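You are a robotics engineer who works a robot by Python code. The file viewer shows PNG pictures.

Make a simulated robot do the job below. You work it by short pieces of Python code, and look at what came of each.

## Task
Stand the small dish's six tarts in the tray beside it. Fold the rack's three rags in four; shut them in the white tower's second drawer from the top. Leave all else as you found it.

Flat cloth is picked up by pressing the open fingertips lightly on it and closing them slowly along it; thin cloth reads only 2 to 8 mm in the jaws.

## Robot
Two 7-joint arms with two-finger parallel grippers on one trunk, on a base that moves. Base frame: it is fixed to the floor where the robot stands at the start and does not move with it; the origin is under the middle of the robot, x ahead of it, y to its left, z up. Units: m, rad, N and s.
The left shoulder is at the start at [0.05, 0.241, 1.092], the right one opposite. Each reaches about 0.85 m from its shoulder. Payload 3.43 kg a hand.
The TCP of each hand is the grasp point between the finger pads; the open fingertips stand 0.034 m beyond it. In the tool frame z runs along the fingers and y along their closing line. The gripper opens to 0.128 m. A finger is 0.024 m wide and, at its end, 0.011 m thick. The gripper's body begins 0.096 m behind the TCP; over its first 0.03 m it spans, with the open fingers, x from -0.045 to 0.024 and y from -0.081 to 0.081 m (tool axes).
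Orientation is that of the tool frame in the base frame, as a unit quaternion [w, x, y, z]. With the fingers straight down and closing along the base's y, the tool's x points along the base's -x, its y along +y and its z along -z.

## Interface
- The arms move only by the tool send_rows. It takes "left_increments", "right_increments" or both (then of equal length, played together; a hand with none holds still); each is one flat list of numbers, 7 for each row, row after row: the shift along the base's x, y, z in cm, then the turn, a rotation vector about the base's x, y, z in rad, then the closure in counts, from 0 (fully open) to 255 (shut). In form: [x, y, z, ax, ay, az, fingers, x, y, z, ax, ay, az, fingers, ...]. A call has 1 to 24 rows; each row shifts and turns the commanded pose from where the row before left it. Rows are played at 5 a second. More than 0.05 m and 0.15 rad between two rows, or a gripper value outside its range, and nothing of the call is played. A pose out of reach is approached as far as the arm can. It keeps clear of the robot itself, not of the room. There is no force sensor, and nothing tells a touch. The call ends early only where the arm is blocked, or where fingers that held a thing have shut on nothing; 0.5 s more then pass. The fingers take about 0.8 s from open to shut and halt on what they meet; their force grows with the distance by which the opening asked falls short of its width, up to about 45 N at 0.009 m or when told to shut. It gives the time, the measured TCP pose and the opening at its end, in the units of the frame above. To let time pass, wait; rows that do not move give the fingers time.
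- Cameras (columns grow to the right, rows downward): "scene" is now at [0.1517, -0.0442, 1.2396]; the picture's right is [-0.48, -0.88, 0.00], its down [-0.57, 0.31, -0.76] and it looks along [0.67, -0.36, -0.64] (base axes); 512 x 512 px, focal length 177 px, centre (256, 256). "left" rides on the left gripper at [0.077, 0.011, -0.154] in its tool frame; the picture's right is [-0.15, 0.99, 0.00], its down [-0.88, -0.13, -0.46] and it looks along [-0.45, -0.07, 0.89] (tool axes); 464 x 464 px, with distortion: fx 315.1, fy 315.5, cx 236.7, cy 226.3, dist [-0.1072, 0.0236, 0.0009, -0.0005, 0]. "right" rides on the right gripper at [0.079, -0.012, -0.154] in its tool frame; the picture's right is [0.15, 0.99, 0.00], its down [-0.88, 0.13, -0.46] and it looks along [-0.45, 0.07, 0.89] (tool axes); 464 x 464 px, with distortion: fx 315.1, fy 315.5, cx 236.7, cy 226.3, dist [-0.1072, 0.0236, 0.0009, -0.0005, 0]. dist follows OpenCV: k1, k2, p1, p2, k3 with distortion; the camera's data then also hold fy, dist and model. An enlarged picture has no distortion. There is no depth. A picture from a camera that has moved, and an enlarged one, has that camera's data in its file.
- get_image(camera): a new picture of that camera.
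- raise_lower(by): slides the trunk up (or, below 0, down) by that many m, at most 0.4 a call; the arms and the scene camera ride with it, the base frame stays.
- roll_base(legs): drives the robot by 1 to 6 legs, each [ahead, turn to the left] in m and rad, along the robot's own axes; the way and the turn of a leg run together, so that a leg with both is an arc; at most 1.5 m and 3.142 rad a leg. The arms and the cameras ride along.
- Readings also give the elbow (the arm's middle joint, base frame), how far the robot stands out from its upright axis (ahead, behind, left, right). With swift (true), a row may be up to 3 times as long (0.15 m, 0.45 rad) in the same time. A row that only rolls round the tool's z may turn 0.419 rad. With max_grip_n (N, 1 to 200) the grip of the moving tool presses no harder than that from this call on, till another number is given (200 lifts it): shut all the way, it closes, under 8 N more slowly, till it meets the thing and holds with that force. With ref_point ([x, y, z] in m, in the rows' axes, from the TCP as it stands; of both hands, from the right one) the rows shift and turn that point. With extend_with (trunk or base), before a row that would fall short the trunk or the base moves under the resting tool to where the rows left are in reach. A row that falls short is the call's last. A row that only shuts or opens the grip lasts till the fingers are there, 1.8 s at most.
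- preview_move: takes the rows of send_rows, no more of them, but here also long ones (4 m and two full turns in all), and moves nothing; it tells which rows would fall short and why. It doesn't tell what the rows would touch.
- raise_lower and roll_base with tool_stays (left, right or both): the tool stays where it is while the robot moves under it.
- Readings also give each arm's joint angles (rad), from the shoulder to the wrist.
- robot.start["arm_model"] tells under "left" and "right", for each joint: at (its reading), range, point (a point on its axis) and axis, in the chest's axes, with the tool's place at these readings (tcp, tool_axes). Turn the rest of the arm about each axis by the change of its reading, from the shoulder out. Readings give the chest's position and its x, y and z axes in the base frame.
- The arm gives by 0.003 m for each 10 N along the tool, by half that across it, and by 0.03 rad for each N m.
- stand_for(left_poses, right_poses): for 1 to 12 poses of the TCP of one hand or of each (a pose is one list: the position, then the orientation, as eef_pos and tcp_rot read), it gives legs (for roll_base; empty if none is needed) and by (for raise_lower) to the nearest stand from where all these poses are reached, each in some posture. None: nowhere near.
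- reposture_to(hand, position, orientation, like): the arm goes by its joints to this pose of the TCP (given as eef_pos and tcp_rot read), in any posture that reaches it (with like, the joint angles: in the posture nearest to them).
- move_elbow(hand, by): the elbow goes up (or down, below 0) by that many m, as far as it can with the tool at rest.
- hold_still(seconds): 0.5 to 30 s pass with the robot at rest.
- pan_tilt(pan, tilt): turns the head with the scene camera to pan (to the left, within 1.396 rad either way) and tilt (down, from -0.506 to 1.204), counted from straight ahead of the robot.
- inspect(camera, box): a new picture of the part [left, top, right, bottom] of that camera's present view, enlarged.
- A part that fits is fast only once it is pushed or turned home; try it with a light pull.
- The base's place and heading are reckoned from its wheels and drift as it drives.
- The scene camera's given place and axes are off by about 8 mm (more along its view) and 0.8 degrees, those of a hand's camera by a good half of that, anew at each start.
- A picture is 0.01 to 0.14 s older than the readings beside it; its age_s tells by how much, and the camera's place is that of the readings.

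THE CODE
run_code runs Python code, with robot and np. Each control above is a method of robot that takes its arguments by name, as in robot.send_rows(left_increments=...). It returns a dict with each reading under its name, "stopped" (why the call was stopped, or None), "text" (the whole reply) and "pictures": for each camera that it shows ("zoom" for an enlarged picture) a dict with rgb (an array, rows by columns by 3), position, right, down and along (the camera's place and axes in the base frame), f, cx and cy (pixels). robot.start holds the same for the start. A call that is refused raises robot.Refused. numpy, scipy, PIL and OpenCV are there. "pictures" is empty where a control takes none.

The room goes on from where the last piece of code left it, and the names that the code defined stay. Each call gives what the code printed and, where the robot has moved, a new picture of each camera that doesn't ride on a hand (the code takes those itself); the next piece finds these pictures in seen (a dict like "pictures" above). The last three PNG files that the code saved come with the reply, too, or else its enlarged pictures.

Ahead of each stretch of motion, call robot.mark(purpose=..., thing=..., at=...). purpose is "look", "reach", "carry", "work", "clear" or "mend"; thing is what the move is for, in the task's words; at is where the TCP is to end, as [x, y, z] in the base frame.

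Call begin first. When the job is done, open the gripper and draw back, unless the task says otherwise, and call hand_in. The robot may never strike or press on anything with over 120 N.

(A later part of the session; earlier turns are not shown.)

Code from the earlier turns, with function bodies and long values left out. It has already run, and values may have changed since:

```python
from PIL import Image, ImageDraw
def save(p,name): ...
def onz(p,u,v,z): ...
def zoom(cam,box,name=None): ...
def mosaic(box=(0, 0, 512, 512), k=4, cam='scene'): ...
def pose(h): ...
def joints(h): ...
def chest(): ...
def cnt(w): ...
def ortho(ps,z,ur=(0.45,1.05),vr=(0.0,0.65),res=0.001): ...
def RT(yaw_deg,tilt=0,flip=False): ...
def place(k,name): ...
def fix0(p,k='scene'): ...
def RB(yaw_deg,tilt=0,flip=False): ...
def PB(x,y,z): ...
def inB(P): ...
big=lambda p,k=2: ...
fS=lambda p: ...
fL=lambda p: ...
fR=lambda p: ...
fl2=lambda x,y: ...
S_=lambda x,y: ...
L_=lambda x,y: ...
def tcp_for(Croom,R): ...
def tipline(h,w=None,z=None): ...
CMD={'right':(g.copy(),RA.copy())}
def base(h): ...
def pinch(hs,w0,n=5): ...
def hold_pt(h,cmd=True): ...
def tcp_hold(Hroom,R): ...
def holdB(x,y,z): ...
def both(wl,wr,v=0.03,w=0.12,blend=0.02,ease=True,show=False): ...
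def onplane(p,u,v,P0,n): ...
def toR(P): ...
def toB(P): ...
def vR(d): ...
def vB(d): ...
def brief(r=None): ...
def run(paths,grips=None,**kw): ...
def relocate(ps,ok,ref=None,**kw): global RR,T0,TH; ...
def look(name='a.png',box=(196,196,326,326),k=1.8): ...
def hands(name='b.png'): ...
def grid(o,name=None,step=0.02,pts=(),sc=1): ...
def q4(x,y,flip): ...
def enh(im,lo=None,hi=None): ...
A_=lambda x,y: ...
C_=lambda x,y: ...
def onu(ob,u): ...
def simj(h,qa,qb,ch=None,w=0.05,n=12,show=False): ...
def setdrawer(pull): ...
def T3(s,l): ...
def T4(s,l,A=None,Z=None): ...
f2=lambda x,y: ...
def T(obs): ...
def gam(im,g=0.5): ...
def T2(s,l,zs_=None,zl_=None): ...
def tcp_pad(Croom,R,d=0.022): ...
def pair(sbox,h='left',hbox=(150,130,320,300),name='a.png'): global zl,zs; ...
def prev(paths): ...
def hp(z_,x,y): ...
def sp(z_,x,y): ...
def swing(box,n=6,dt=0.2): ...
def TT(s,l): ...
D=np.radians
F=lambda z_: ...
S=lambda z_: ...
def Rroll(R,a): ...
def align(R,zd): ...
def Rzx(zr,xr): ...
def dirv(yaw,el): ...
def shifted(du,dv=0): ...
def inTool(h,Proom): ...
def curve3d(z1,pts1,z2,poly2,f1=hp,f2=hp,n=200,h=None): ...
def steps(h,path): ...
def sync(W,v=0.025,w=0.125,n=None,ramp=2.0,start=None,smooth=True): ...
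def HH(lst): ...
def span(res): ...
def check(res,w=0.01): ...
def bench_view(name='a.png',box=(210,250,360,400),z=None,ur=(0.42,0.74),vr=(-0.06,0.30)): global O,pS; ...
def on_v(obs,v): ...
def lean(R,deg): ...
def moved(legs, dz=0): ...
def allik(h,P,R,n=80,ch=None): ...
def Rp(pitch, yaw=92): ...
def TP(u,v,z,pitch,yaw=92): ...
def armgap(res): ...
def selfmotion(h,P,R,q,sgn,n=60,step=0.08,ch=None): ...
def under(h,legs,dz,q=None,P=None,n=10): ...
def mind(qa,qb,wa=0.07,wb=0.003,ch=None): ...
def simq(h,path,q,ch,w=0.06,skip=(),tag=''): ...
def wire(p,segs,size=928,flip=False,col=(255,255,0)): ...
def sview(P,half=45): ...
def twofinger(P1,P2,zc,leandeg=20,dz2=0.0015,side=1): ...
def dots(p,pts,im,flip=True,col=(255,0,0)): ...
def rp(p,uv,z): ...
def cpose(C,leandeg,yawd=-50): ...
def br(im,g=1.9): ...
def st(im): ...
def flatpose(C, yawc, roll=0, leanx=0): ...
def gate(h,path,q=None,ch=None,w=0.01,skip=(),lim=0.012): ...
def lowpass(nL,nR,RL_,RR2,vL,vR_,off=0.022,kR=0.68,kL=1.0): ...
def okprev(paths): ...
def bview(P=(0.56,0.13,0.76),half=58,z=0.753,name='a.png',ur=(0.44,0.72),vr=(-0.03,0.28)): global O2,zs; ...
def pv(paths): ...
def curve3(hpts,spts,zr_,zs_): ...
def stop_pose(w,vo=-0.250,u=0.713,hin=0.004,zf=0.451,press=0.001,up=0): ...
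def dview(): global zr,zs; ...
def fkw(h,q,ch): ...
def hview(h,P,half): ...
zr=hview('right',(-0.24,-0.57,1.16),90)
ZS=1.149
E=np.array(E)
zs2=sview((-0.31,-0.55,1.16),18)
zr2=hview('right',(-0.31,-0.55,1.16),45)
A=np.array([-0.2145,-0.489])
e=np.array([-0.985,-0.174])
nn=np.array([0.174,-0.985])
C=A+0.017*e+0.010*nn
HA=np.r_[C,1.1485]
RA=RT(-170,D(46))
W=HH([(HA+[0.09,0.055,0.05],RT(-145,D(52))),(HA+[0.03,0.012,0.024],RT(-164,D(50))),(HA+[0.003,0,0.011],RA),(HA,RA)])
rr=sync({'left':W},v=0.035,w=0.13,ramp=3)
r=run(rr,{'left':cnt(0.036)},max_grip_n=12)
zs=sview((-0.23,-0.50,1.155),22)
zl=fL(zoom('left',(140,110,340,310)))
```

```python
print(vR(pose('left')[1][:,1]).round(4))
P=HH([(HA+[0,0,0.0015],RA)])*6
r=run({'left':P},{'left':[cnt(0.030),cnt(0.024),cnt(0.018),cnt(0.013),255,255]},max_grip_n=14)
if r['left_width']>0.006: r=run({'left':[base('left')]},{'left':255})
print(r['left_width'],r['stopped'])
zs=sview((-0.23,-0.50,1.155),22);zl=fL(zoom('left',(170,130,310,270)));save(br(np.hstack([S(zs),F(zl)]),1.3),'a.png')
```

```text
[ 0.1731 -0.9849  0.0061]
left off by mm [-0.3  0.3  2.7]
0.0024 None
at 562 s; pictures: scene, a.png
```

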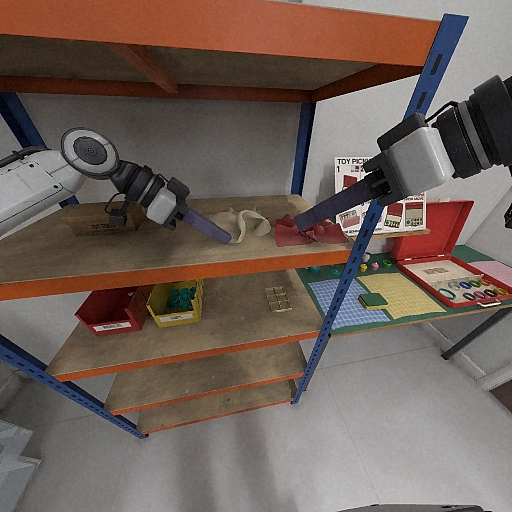

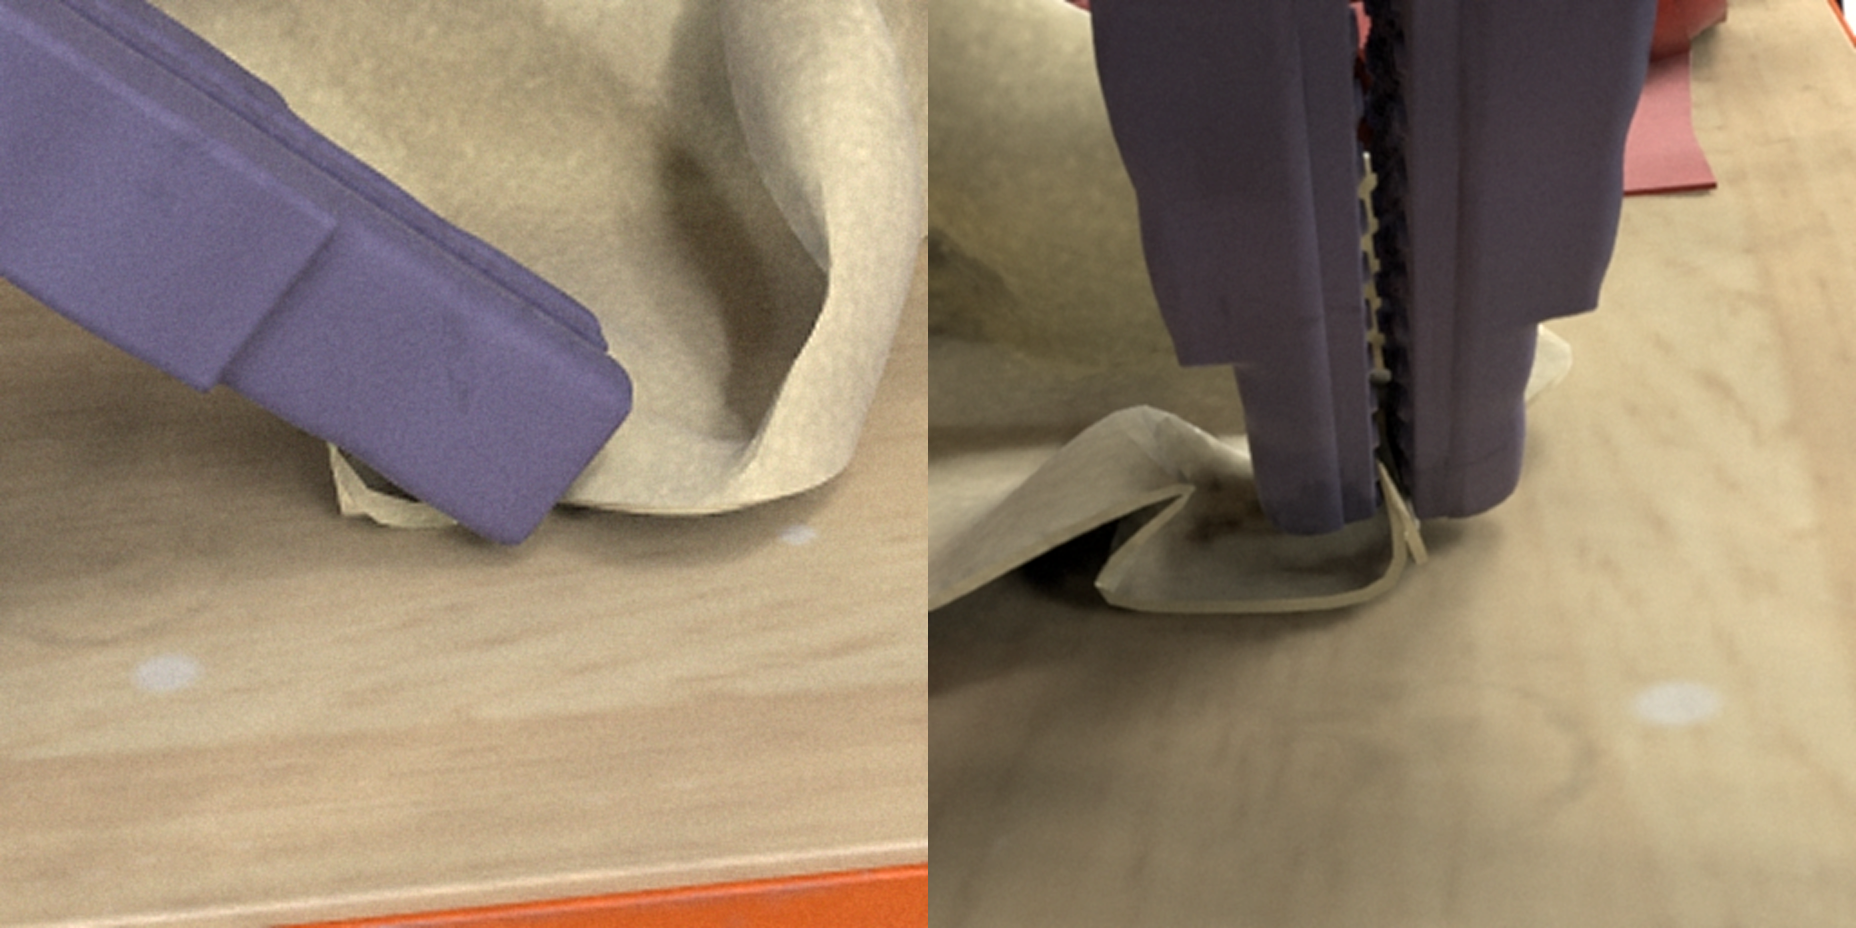

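```python
H0=hold_pt('left')
W=HH([(H0+[0.006,0.002,0.014],RA),(np.array([-0.16,-0.475,1.172]),RT(-170,D(47))),(np.array([-0.075,-0.45,1.174]),RT(-168,D(48)))])
rr=sync({'left':W},v=0.02,w=0.13,ramp=3);gate('left',rr['left'],w=0.003,skip=[('shelf','finger')],lim=0.03);okprev(rr)
robot.mark(purpose='work',thing='beige rag: draw the front edge open',at=[float(x) for x in W[-1][0]])
r=run(rr);print(r['left_width'],r['stopped'],joints('left').round(2))
zs=sview((-0.17,-0.52,1.155),50);zr=hview('right',(-0.18,-0.52,1.16),100);save(br(np.hstack([S(zs),F(zr)]),1.2),'a.png')
zl=fL(zoom('left',(110,90,370,350)));save(br(F(zl),1.3),'b.png')
```

```text
left err 0.0 q [ 1.53  1.08 -1.07  1.78  2.09 -1.3  -0.54] [('shelfup', 'l.wrist', 0.042), ('shelfup', 'l.fore', 0.049), ('shelf', 'l.cam', 0.062)]
every row is in reach
0.0024 None [ 1.52  1.07 -1.06  1.78  2.08 -1.31 -0.54]
at 565 s; pictures: scene, a.png, b.png
```

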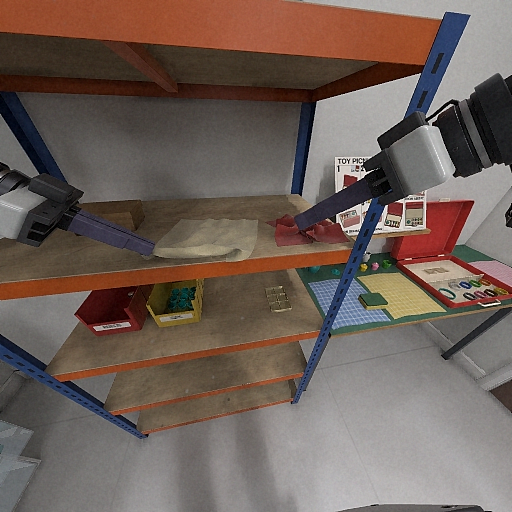

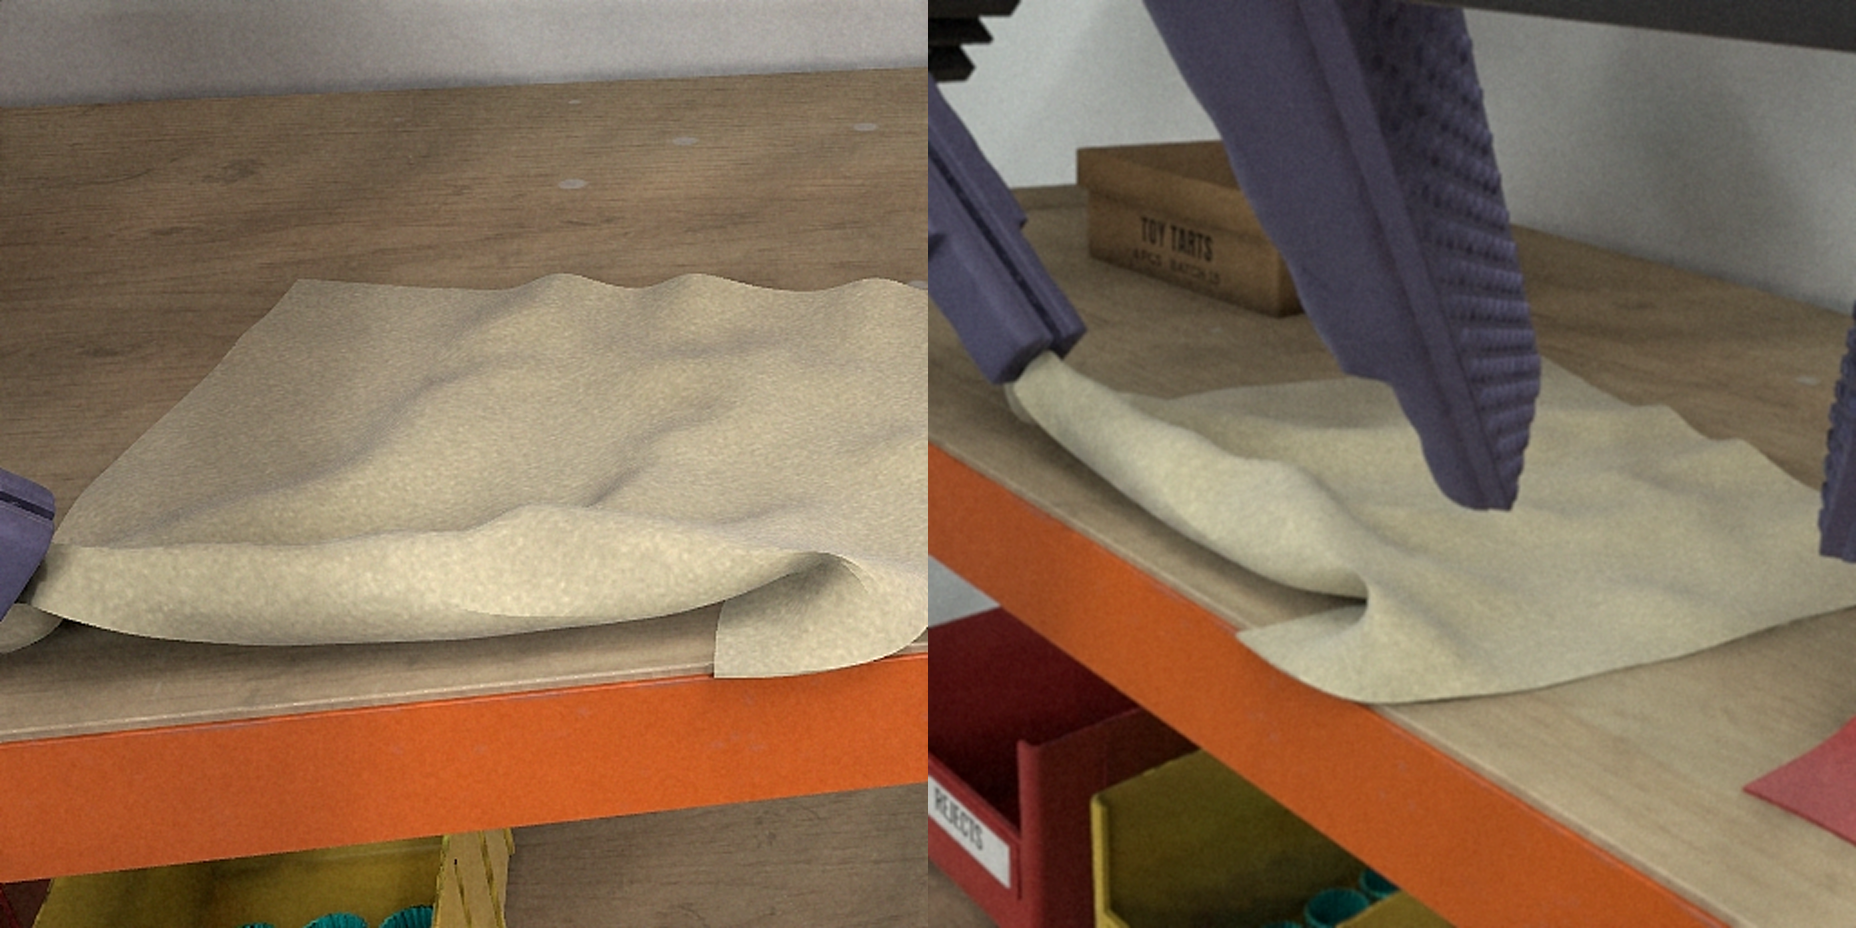

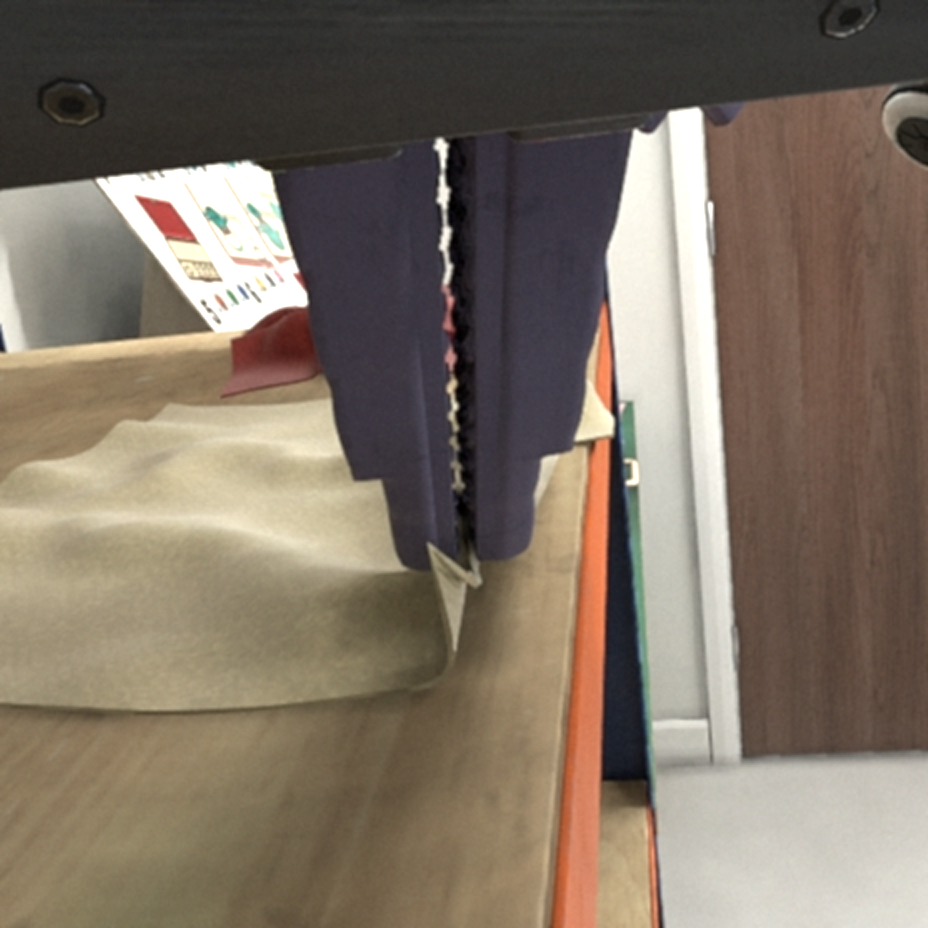

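```python
zs=sview((-0.25,-0.45,1.155),26);zr=hview('right',(-0.25,-0.45,1.155),45);save(br(np.hstack([S(zs),F(zr)]),1.2),'a.png')
def shelfview(ur=(-0.36,0.0),vr=(-0.72,-0.38),name='b.png',z=1.149):
    M=fS(mosaic((128,190,384,318),4))
    O=ortho([M],z,ur=ur,vr=vr,res=0.0004);g=np.ascontiguousarray(np.rot90(O['rgb'],-1)[::-1,::-1])
    im=Image.fromarray(br(g,1.2));d=ImageDraw.Draw(im)
    for u in np.arange(np.ceil(ur[0]/0.02),ur[1]/0.02)*0.02:
        x=(ur[1]-u)/0.0004;d.text((x-14,2),f'{u:.2f}',fill=(255,255,0))
        for v in np.arange(np.ceil(vr[0]/0.02),vr[1]/0.02)*0.02:
            y=(v-vr[0])/0.0004;d.ellipse([x-1,y-1,x+1,y+1],fill=(0,0,255));d.text((2,y-5),f'{v:.2f}',fill=(255,255,0))
    im.save(name);return M
M=shelfview()
```

```text
at 565 s; pictures: a.png, b.png
```

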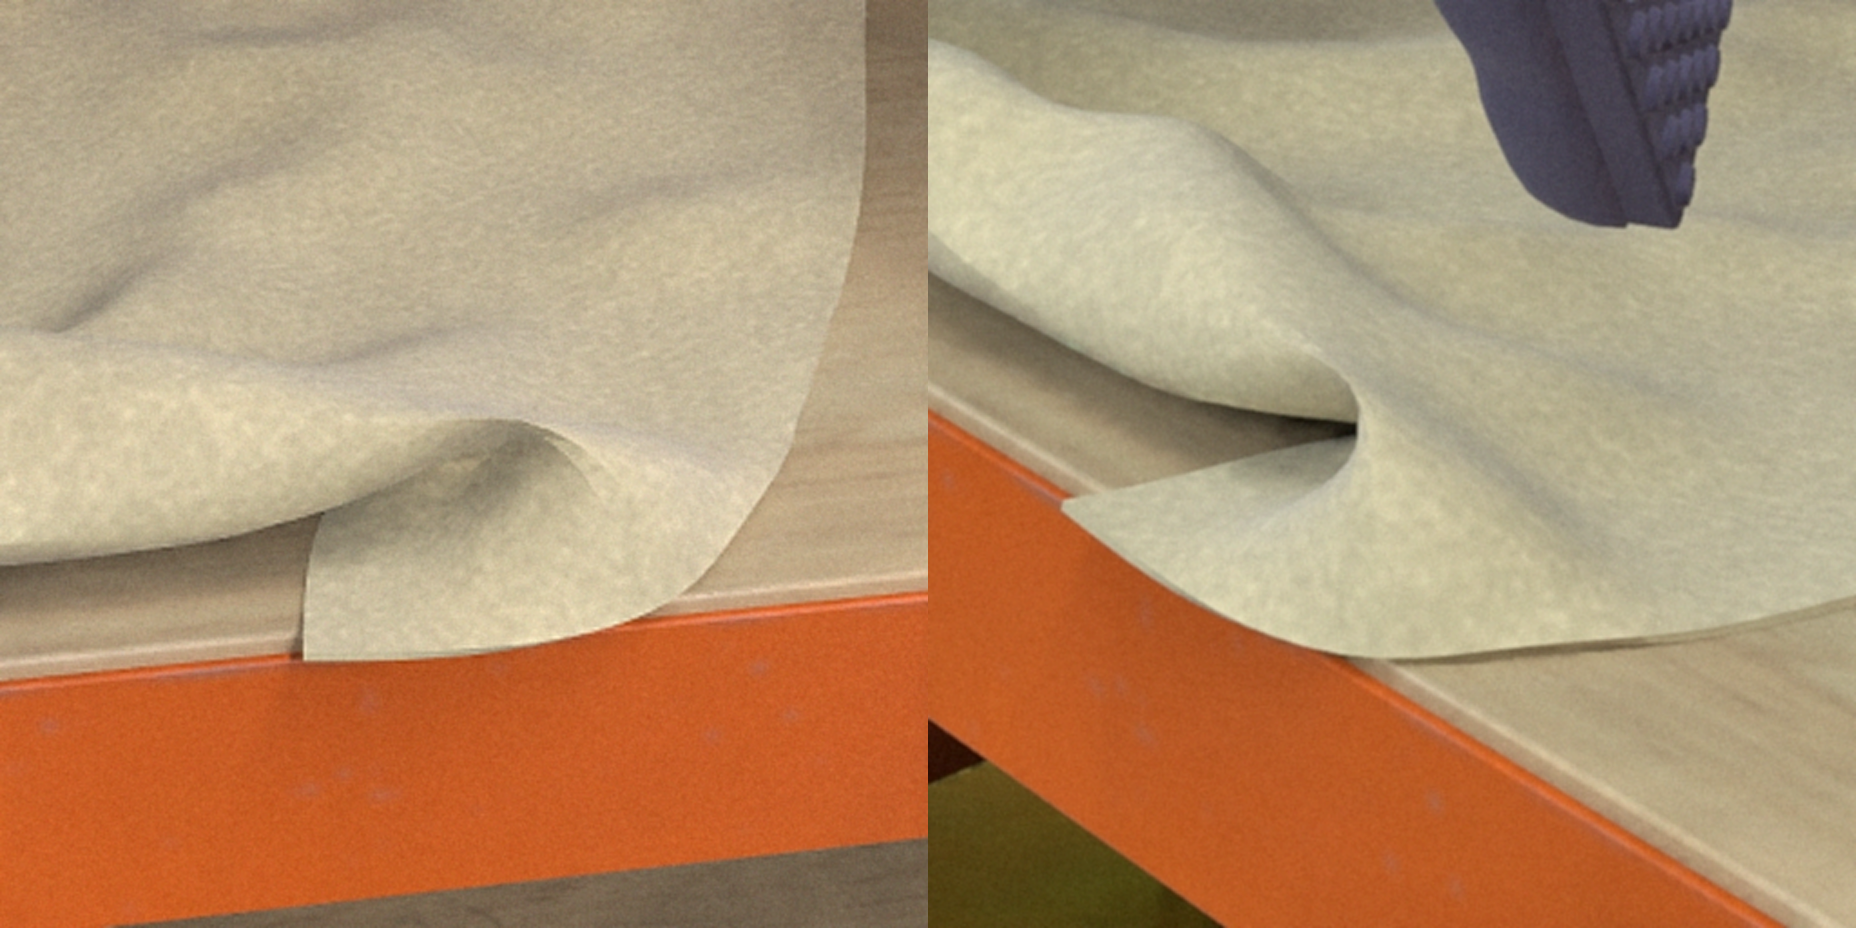

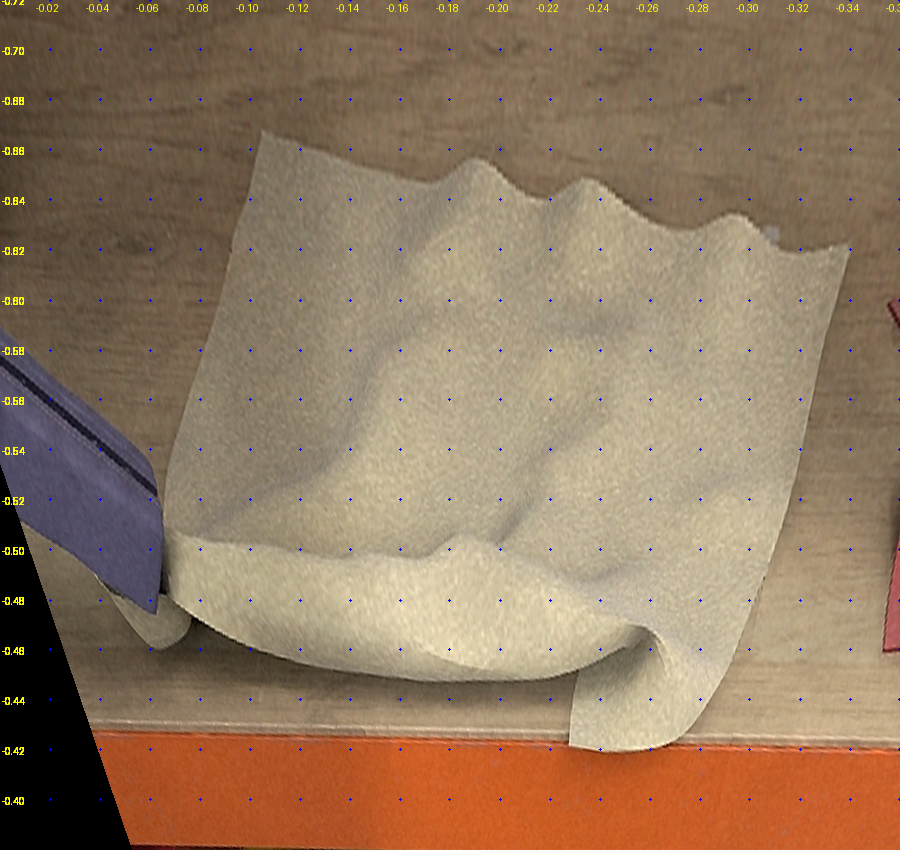

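```python
W=HH([(np.array([-0.068,-0.458,1.20]),RT(-168,D(55))),(np.array([-0.066,-0.468,1.232]),RT(-168,D(63)))])
rr=sync({'left':W},v=0.014,w=0.08,ramp=2);gate('left',rr['left'],w=0.003,skip=[('shelf','finger')],lim=0.03);okprev(rr)
r=run(rr);print(r['left_width'],r['stopped'],joints('left').round(2))
zs=sview((-0.2,-0.48,1.165),48);zr=hview('right',(-0.2,-0.47,1.17),90);save(br(np.hstack([S(zs),F(zr)]),1.2),'a.png')
M=shelfview()
```

```text
left err 0.0 q [ 1.45  1.12 -0.96  1.68  2.28 -1.21 -0.69] [('shelfup', 'l.wrist', 0.042), ('shelfup', 'l.fore', 0.049), ('shelf', 'l.cam', 0.076)]
every row is in reach
0.0024 None [ 1.44  1.13 -0.96  1.69  2.28 -1.2  -0.7 ]
at 566 s; pictures: scene, a.png, b.png
```

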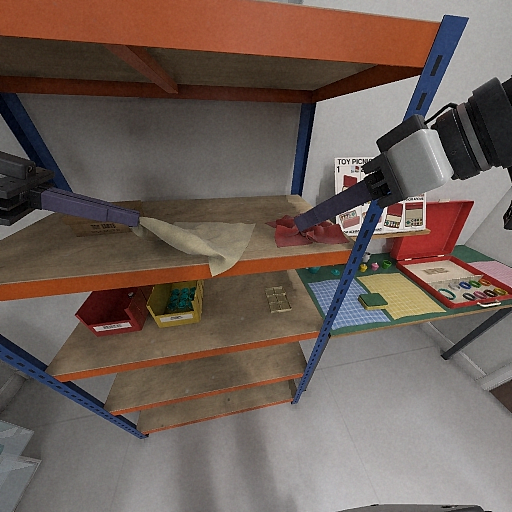

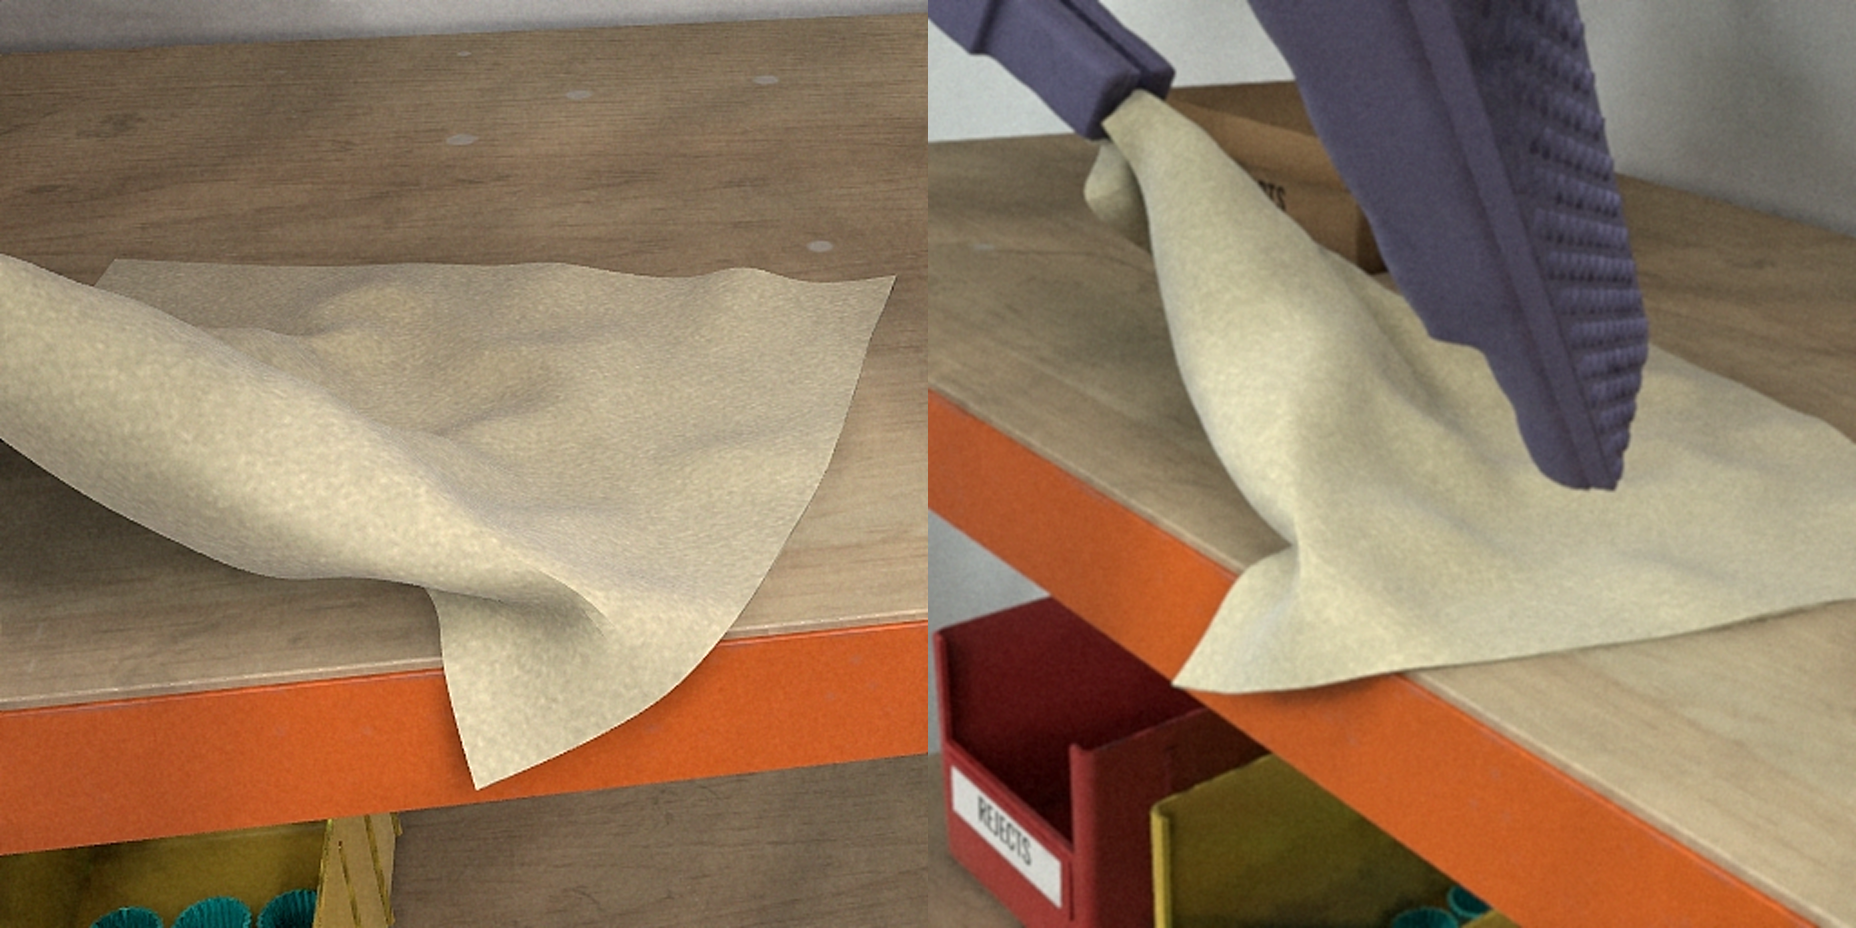

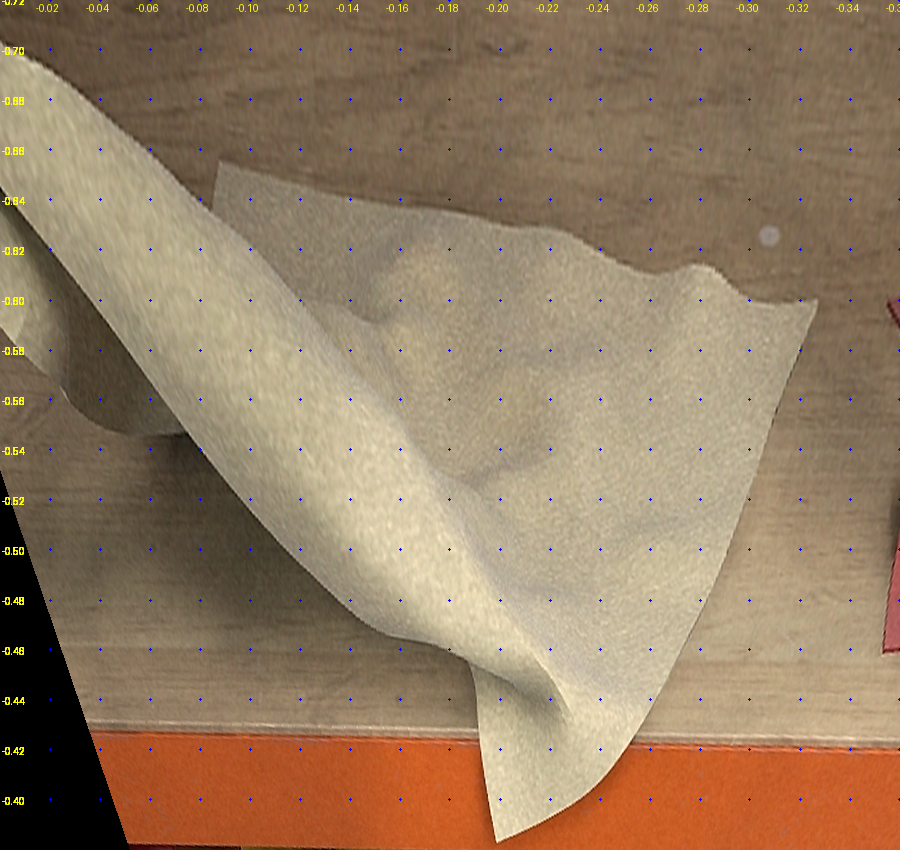

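```python
B=T([sp(zs,478,790),hp(zr,1175-928,686)]);print(B)
curve3([(1210,632),(1245,568),(1285,545)],[(478,790),(455,710),(440,650),(438,612),(427,588)],zr,zs)
curve3([(1230,693),(1300,690),(1400,672),(1500,660)],[(478,790),(550,760),(620,727),(680,687),(730,630),(775,560),(830,465)],zr,zs)
def Rs_(az,pitch): # fingers along az/pitch, +y finger underneath, camera to the hand's right
    return Rzx(dirv(az,pitch),dirv(az-90,0))
Ct=np.array([-0.208,-0.411,1.144])
for az in(-90,-75,-60):
    for pt in(-15,-30):
        R=Rs_(az,pt);P=tcp_pad(Ct,R,0.034)
        rr=sync({'right':[(P-0.05*R[:,2],R),(P,R)]},v=0.035,w=0.14)
        print(az,pt,vR(R[:,1]).round(2),len(rr['right']),end=' ');q=simq('right',rr['right'],joints('right'),chest(),0.06,skip=[('shelf','finger')]);prev(rr)
```

```text
(array([-0.196, -0.409,  1.126]), array([0.0004, 0.0004]))
(1210, 632) [461. 732.] (array([-0.194, -0.419,  1.135]), array([0., 0.]))
(1245, 568) [443. 660.] (array([-0.191, -0.43 ,  1.147]), array([0., 0.]))
(1285, 545) [438. 621.] (array([-0.19 , -0.442,  1.149]), array([0., 0.]))
(1230, 693) [543. 763.] (array([-0.21 , -0.413,  1.128]), array([0., 0.]))
(1300, 690) [645. 711.] (array([-0.234, -0.415,  1.138]), array([0., 0.]))
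(1400, 672) [720. 641.] (array([-0.252, -0.427,  1.146]), array([0.0001, 0.0001]))
(1500, 660) [758. 587.] (array([-0.263, -0.446,  1.146]), array([0., 0.]))
-90 -15 [-0.    0.26 -0.97] 14  right err 0.0 q [ 2.11 -0.04 -1.9   2.3   0.77 -1.84  0.74] elb [-0.43 -0.26  1.38] [('post2', 'r.body', 0.081), ('post2', 'r.fore', 0.086), ('post2', 'r.upper', 0.086), ('shelfup', 'r.body', 0.103)]
right hand would fall short: row 7, 8, 9, 10, 11, 12 (row 7: the arm would meet the robot's body; short by 0.008 m and 0.052 rad; another posture of the arm reaches the last pose; with extend_with the robot looks for a place from which the rows are in reach)
-90 -30 [-0.    0.5  -0.87] 13  right err 0.0 q [ 1.95  0.13 -1.61  2.23  0.93 -1.81  0.41] elb [-0.48 -0.28  1.34] [('post2', 'r.body', 0.081), ('post2', 'r.fore', 0.089), ('post2', 'r.upper', 0.089), ('shelfup', 'r.body', 0.101)]
right hand would fall short: row 10, 11 (row 10: the arm would meet the robot's body; short by 0.011 m and 0.105 rad; another posture of the arm reaches the last pose; with extend_with the robot looks for a place from which the rows are in reach)
-75 -15 [-0.07  0.25 -0.97] 14  right err 0.0404 q [ 1.47  0.33 -1.55  2.47  0.19 -1.82 -0.  ] elb [-0.55 -0.29  1.2 ] [('post2', 'r.fore', 0.066), ('post2', 'r.upper', 0.066), ('post2', 'r.body', 0.078), ('shelf', 'r.fore', 0.088)]
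right hand would fall short: row 6, 7, 8, 9, 10, 11 (row 6: joint 4 at its end (1 is at the shoulder); short by 0.019 m and 0.14 rad; another posture of the arm reaches the last pose; with extend_with the robot looks for a place from which the rows are in reach)
-75 -30 [-0.13  0.48 -0.87] 14  right err 0.0 q [ 1.79  0.36 -1.52  2.37  0.77 -1.64  0.11] elb [-0.55 -0.28  1.29] [('post2', 'r.body', 0.078), ('post2', 'r.fore', 0.085), ('post2', 'r.upper', 0.085), ('shelfup', 'r.body', 0.1)]
every row is in reach
-60 -15 [-0.13  0.22 -0.97] 15  right err 0.0785 q [ 1.71  0.62 -1.74  2.49  0.23 -1.25  0.07] elb [-0.63 -0.24  1.26] [('post2', 'r.body', 0.075), ('post2', 'r.finger', 0.102), ('shelfup', 'r.body', 0.102), ('shelf', 'r.body', 0.105)]
right hand would fall short: row 5, 6, 7, 8, 9, 10, 11, 12 (row 5: joint 4 at its end (1 is at the shoulder); short by 0.004 m and 0.035 rad; the last pose is in reach with the trunk moved by -0.1 m; with extend_with the robot looks for a place from which the rows are in reach)
-60 -30 [-0.25  0.43 -0.87] 15  right err 0.0161 q [ 2.12  0.58 -1.84  2.42  0.79 -1.05  0.07] elb [-0.61 -0.22  1.36] [('post2', 'r.body', 0.074), ('shelfup', 'r.body', 0.1), ('post2', 'r.finger', 0.102), ('shelf', 'r.body', 0.117)]
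right hand would fall short: row 10, 11 (row 10: joint 4 at its end (1 is at the shoulder); short by 0.006 m and 0.052 rad; another posture of the arm reaches the last pose; with extend_with the robot looks for a place from which the rows are in reach)
at 566 s; pictures: scene
```

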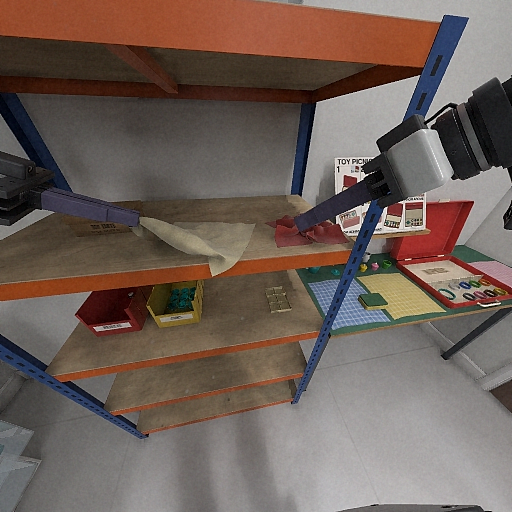

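```python
W=HH([(np.array([-0.03,-0.485,1.222]),RT(-166,D(62))),(np.array([0.01,-0.497,1.21]),RT(-164,D(58)))])
rr=sync({'left':W},v=0.014,w=0.08,ramp=2);gate('left',rr['left'],w=0.003,skip=[('shelf','finger')],lim=0.025);okprev(rr)
r=run(rr);print(r['left_width'],r['stopped'],joints('left').round(2))
zs=sview((-0.15,-0.48,1.165),48);zr=hview('right',(-0.16,-0.47,1.17),80);save(br(np.hstack([S(zs),F(zr)]),1.2),'a.png')
M=shelfview(ur=(-0.33,0.03))
```

```text
left err 0.0 q [ 1.46  1.16 -0.97  1.51  2.24 -1.36 -0.8 ] [('post', 'l.fore', 0.037), ('post', 'l.wrist', 0.039), ('shelfup', 'l.wrist', 0.042)]
every row is in reach
0.0024 None [ 1.47  1.17 -1.    1.52  2.26 -1.35 -0.8 ]
at 568 s; pictures: scene, a.png, b.png
```

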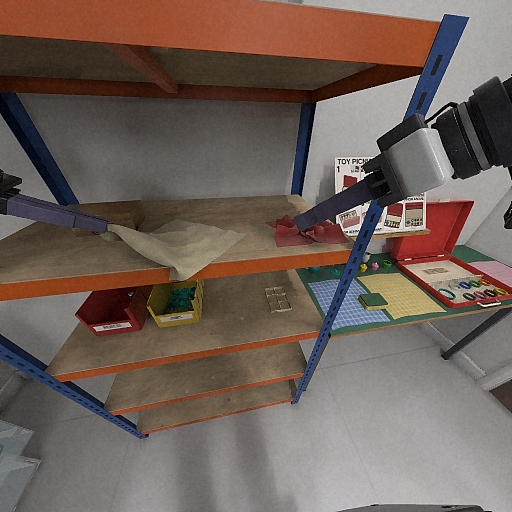

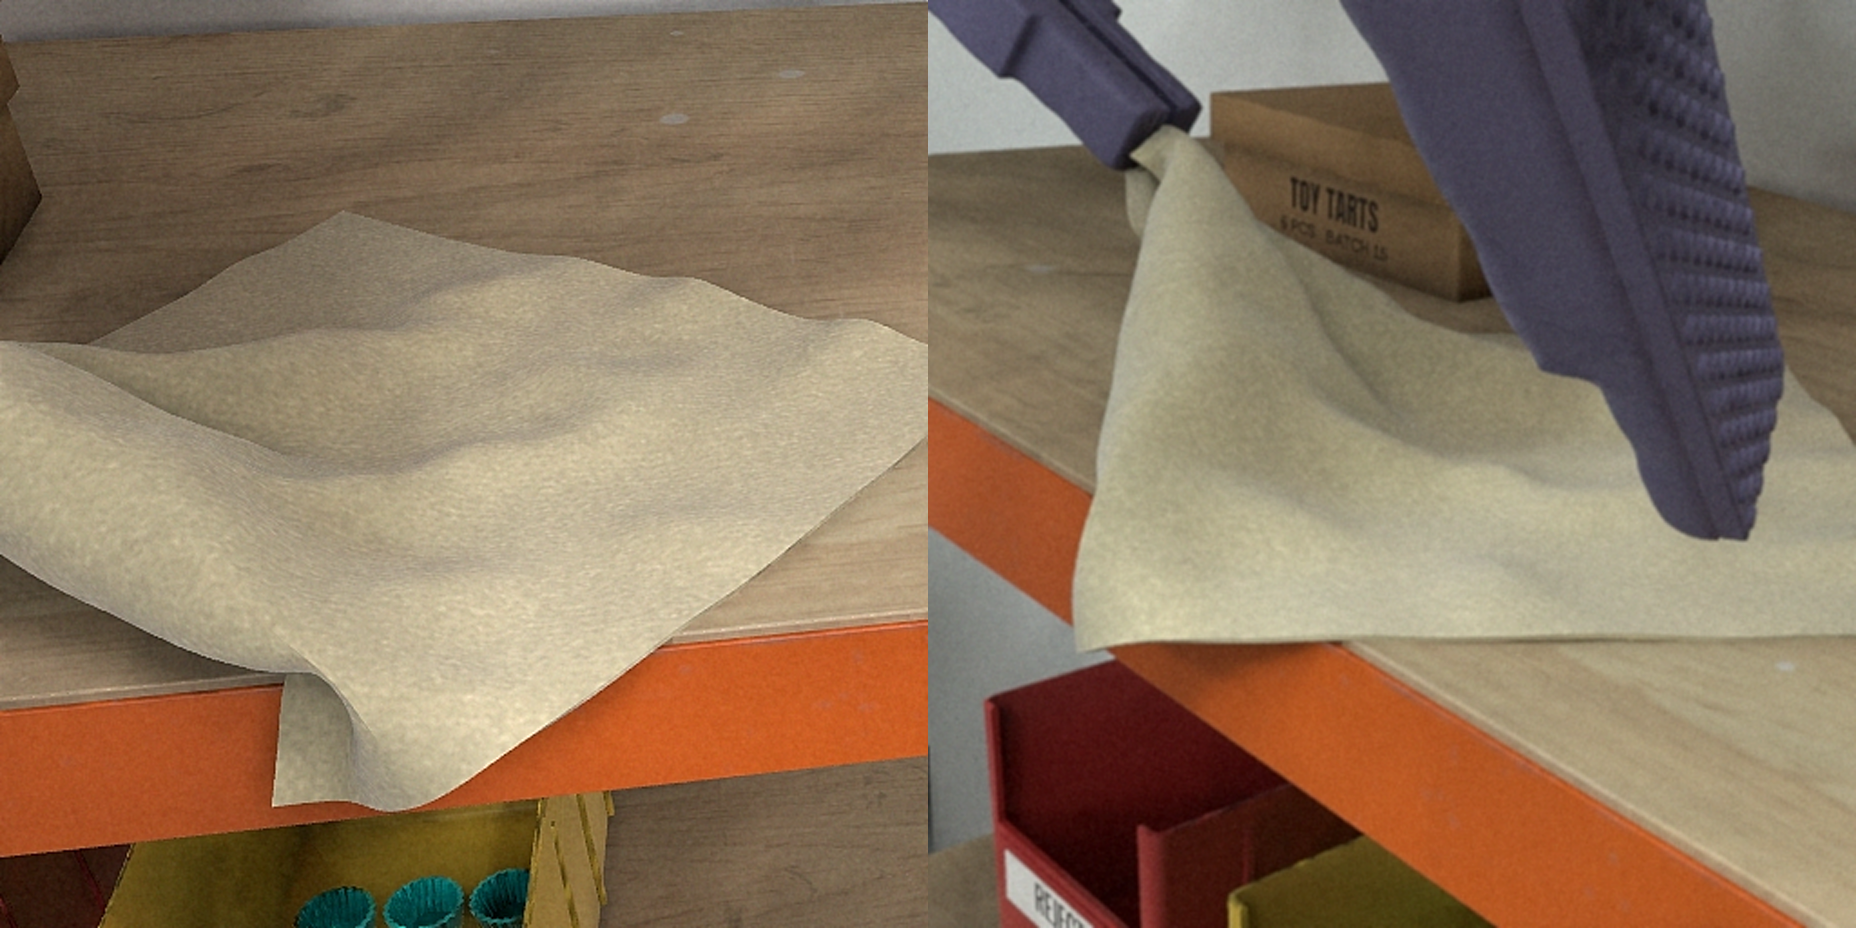

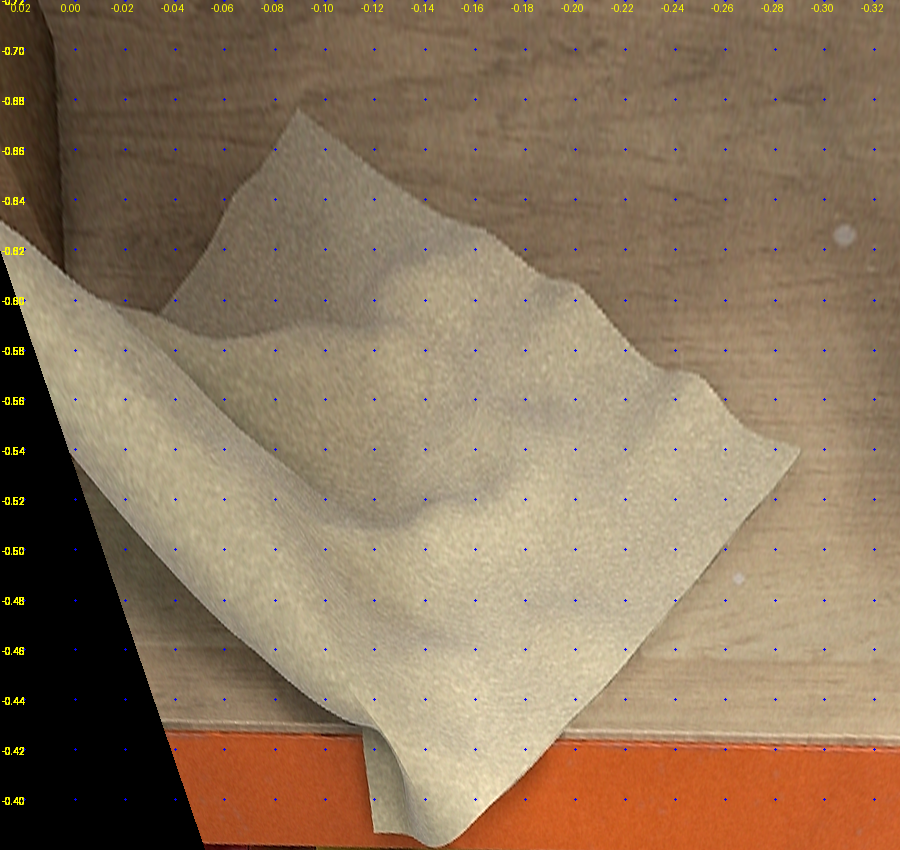

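```python
R0=RT(-43,D(46));H1=np.array([-0.188,-0.455,1.1505])
WR=HH([(H1+[-0.06,0.03,0.045],RT(-48,D(50))),(H1+[-0.004,0.002,0.014],R0),(H1,R0)])
ra=sync({'right':WR},v=0.035,w=0.13,ramp=3);qr=gate('right',ra['right'],w=0.04,skip=[('shelf','finger')],lim=0.03);okprev(ra)
WR2=HH([(np.array([-0.205,-0.49,1.1505]),RT(-33,D(46))),(np.array([-0.222,-0.527,1.1505]),RT(-22,D(46)))])
WL2=HH([(np.array([-0.008,-0.49,1.198]),RT(-166,D(55))),(np.array([-0.028,-0.478,1.18]),RT(-168,D(50)))])
rb=sync({'left':WL2,'right':WR2},start={'right':WR[-1]},v=0.011,w=0.07);span(rb)
gate('right',rb['right'],q=qr,w=0.04,skip=[('shelf','finger')],lim=0.025);gate('left',rb['left'],w=0.003,skip=[('shelf','finger')],lim=0.025)
robot.mark(purpose='mend',thing='beige rag: slide its hanging corner back onto the shelf',at=[float(x) for x in WR2[-1][0]])
r=run(ra,{'right':cnt(0.036)});print((vR(pose('right')[0]-CMD['right'][0])*1000).round(2),joints('right').round(2))
okprev(rb)
r=run(rb);print(r['left_width'],r['stopped'])
zs=sview((-0.16,-0.48,1.165),50);zr=fR(zoom('right',(90,70,390,370)));save(br(np.hstack([S(zs),F(zr)]),1.2),'a.png')
M=shelfview(ur=(-0.33,0.03))
```

```text
right err 0.0 q [ 1.45  0.45 -1.04  1.95  1.22 -1.37  0.54] [('post2', 'r.body', 0.072), ('post2', 'r.fore', 0.08), ('shelf', 'r.body', 0.081)]
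every row is in reach
rows 9 span 0.2012 0.2102
right err 0.0 q [ 1.42  0.43 -0.95  1.46  1.59 -1.34 -0.29] [('post2', 'r.fore', 0.019), ('shelf', 'r.cam', 0.059), ('shelfup', 'r.wrist', 0.061)]
Traceback (most recent call last):
  File "code332", line 7, in <module>
    gate('right',rb['right'],q=qr,w=0.04,skip=[('shelf','finger')],lim=0.025);gate('left',rb['left'],w=0.003,skip=[('shelf','finger')],lim=0.025)
    ~~~~^^^^^^^^^^^^^^^^^^^^^^^^^^^^^^^^^^^^^^^^^^^^^^^^^^^^^^^^^^^^^^^^^^^^^
  File "code242", line 6, in gate
    assert ws[0][2]>=lim,'too close'
           ^^^^^^^^^^^^^
AssertionError: too close
at 568 s; pictures: scene
```

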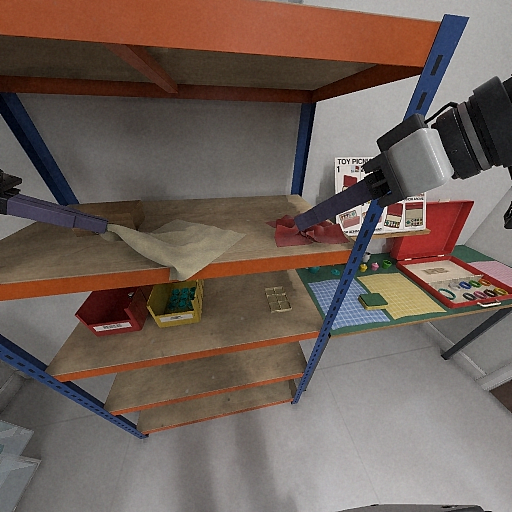

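```python
WR2=HH([(np.array([-0.191,-0.49,1.1505]),RT(-34,D(46))),(np.array([-0.194,-0.527,1.1505]),RT(-25,D(45)))])
WL2=HH([(np.array([0.007,-0.49,1.198]),RT(-165,D(54))),(np.array([0.0,-0.478,1.18]),RT(-167,D(49)))])
rb=sync({'left':WL2,'right':WR2},start={'right':WR[-1]},v=0.011,w=0.07);span(rb)
gate('right',rb['right'],q=qr,w=0.04,skip=[('shelf','finger')],lim=0.03);gate('left',rb['left'],w=0.003,skip=[('shelf','finger')],lim=0.03)
robot.mark(purpose='mend',thing='beige rag: slide its hanging corner back onto the shelf',at=[float(x) for x in WR2[-1][0]])
r=run(ra,{'right':cnt(0.036)});print((vR(pose('right')[0]-CMD['right'][0])*1000).round(2),joints('right').round(2))
okprev(rb)
r=run(rb);print(r['left_width'],r['stopped'])
zs=sview((-0.14,-0.48,1.165),50);zr=fR(zoom('right',(90,70,390,370)));save(br(np.hstack([S(zs),F(zr)]),1.2),'a.png')
M=shelfview(ur=(-0.33,0.03))
```

```text
rows 8 span 0.2018 0.2102
right err 0.0 q [ 1.45  0.37 -0.99  1.47  1.52 -1.32 -0.17] [('post2', 'r.fore', 0.035), ('shelfup', 'r.wrist', 0.057), ('shelf', 'r.cam', 0.06)]
left err 0.0 q [ 1.51  1.14 -1.04  1.58  2.16 -1.43 -0.74] [('post', 'l.fore', 0.037), ('post', 'l.wrist', 0.04), ('shelfup', 'l.wrist', 0.04)]
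right off by mm [-0.1 -0.5  1.7]
[-0.14 -0.48  1.69] [ 1.45  0.44 -1.03  1.94  1.22 -1.39  0.53]
every row is in reach
right off by mm [0.2 0.8 1.3]
0.0024 None
at 572 s; pictures: scene, a.png, b.png
```

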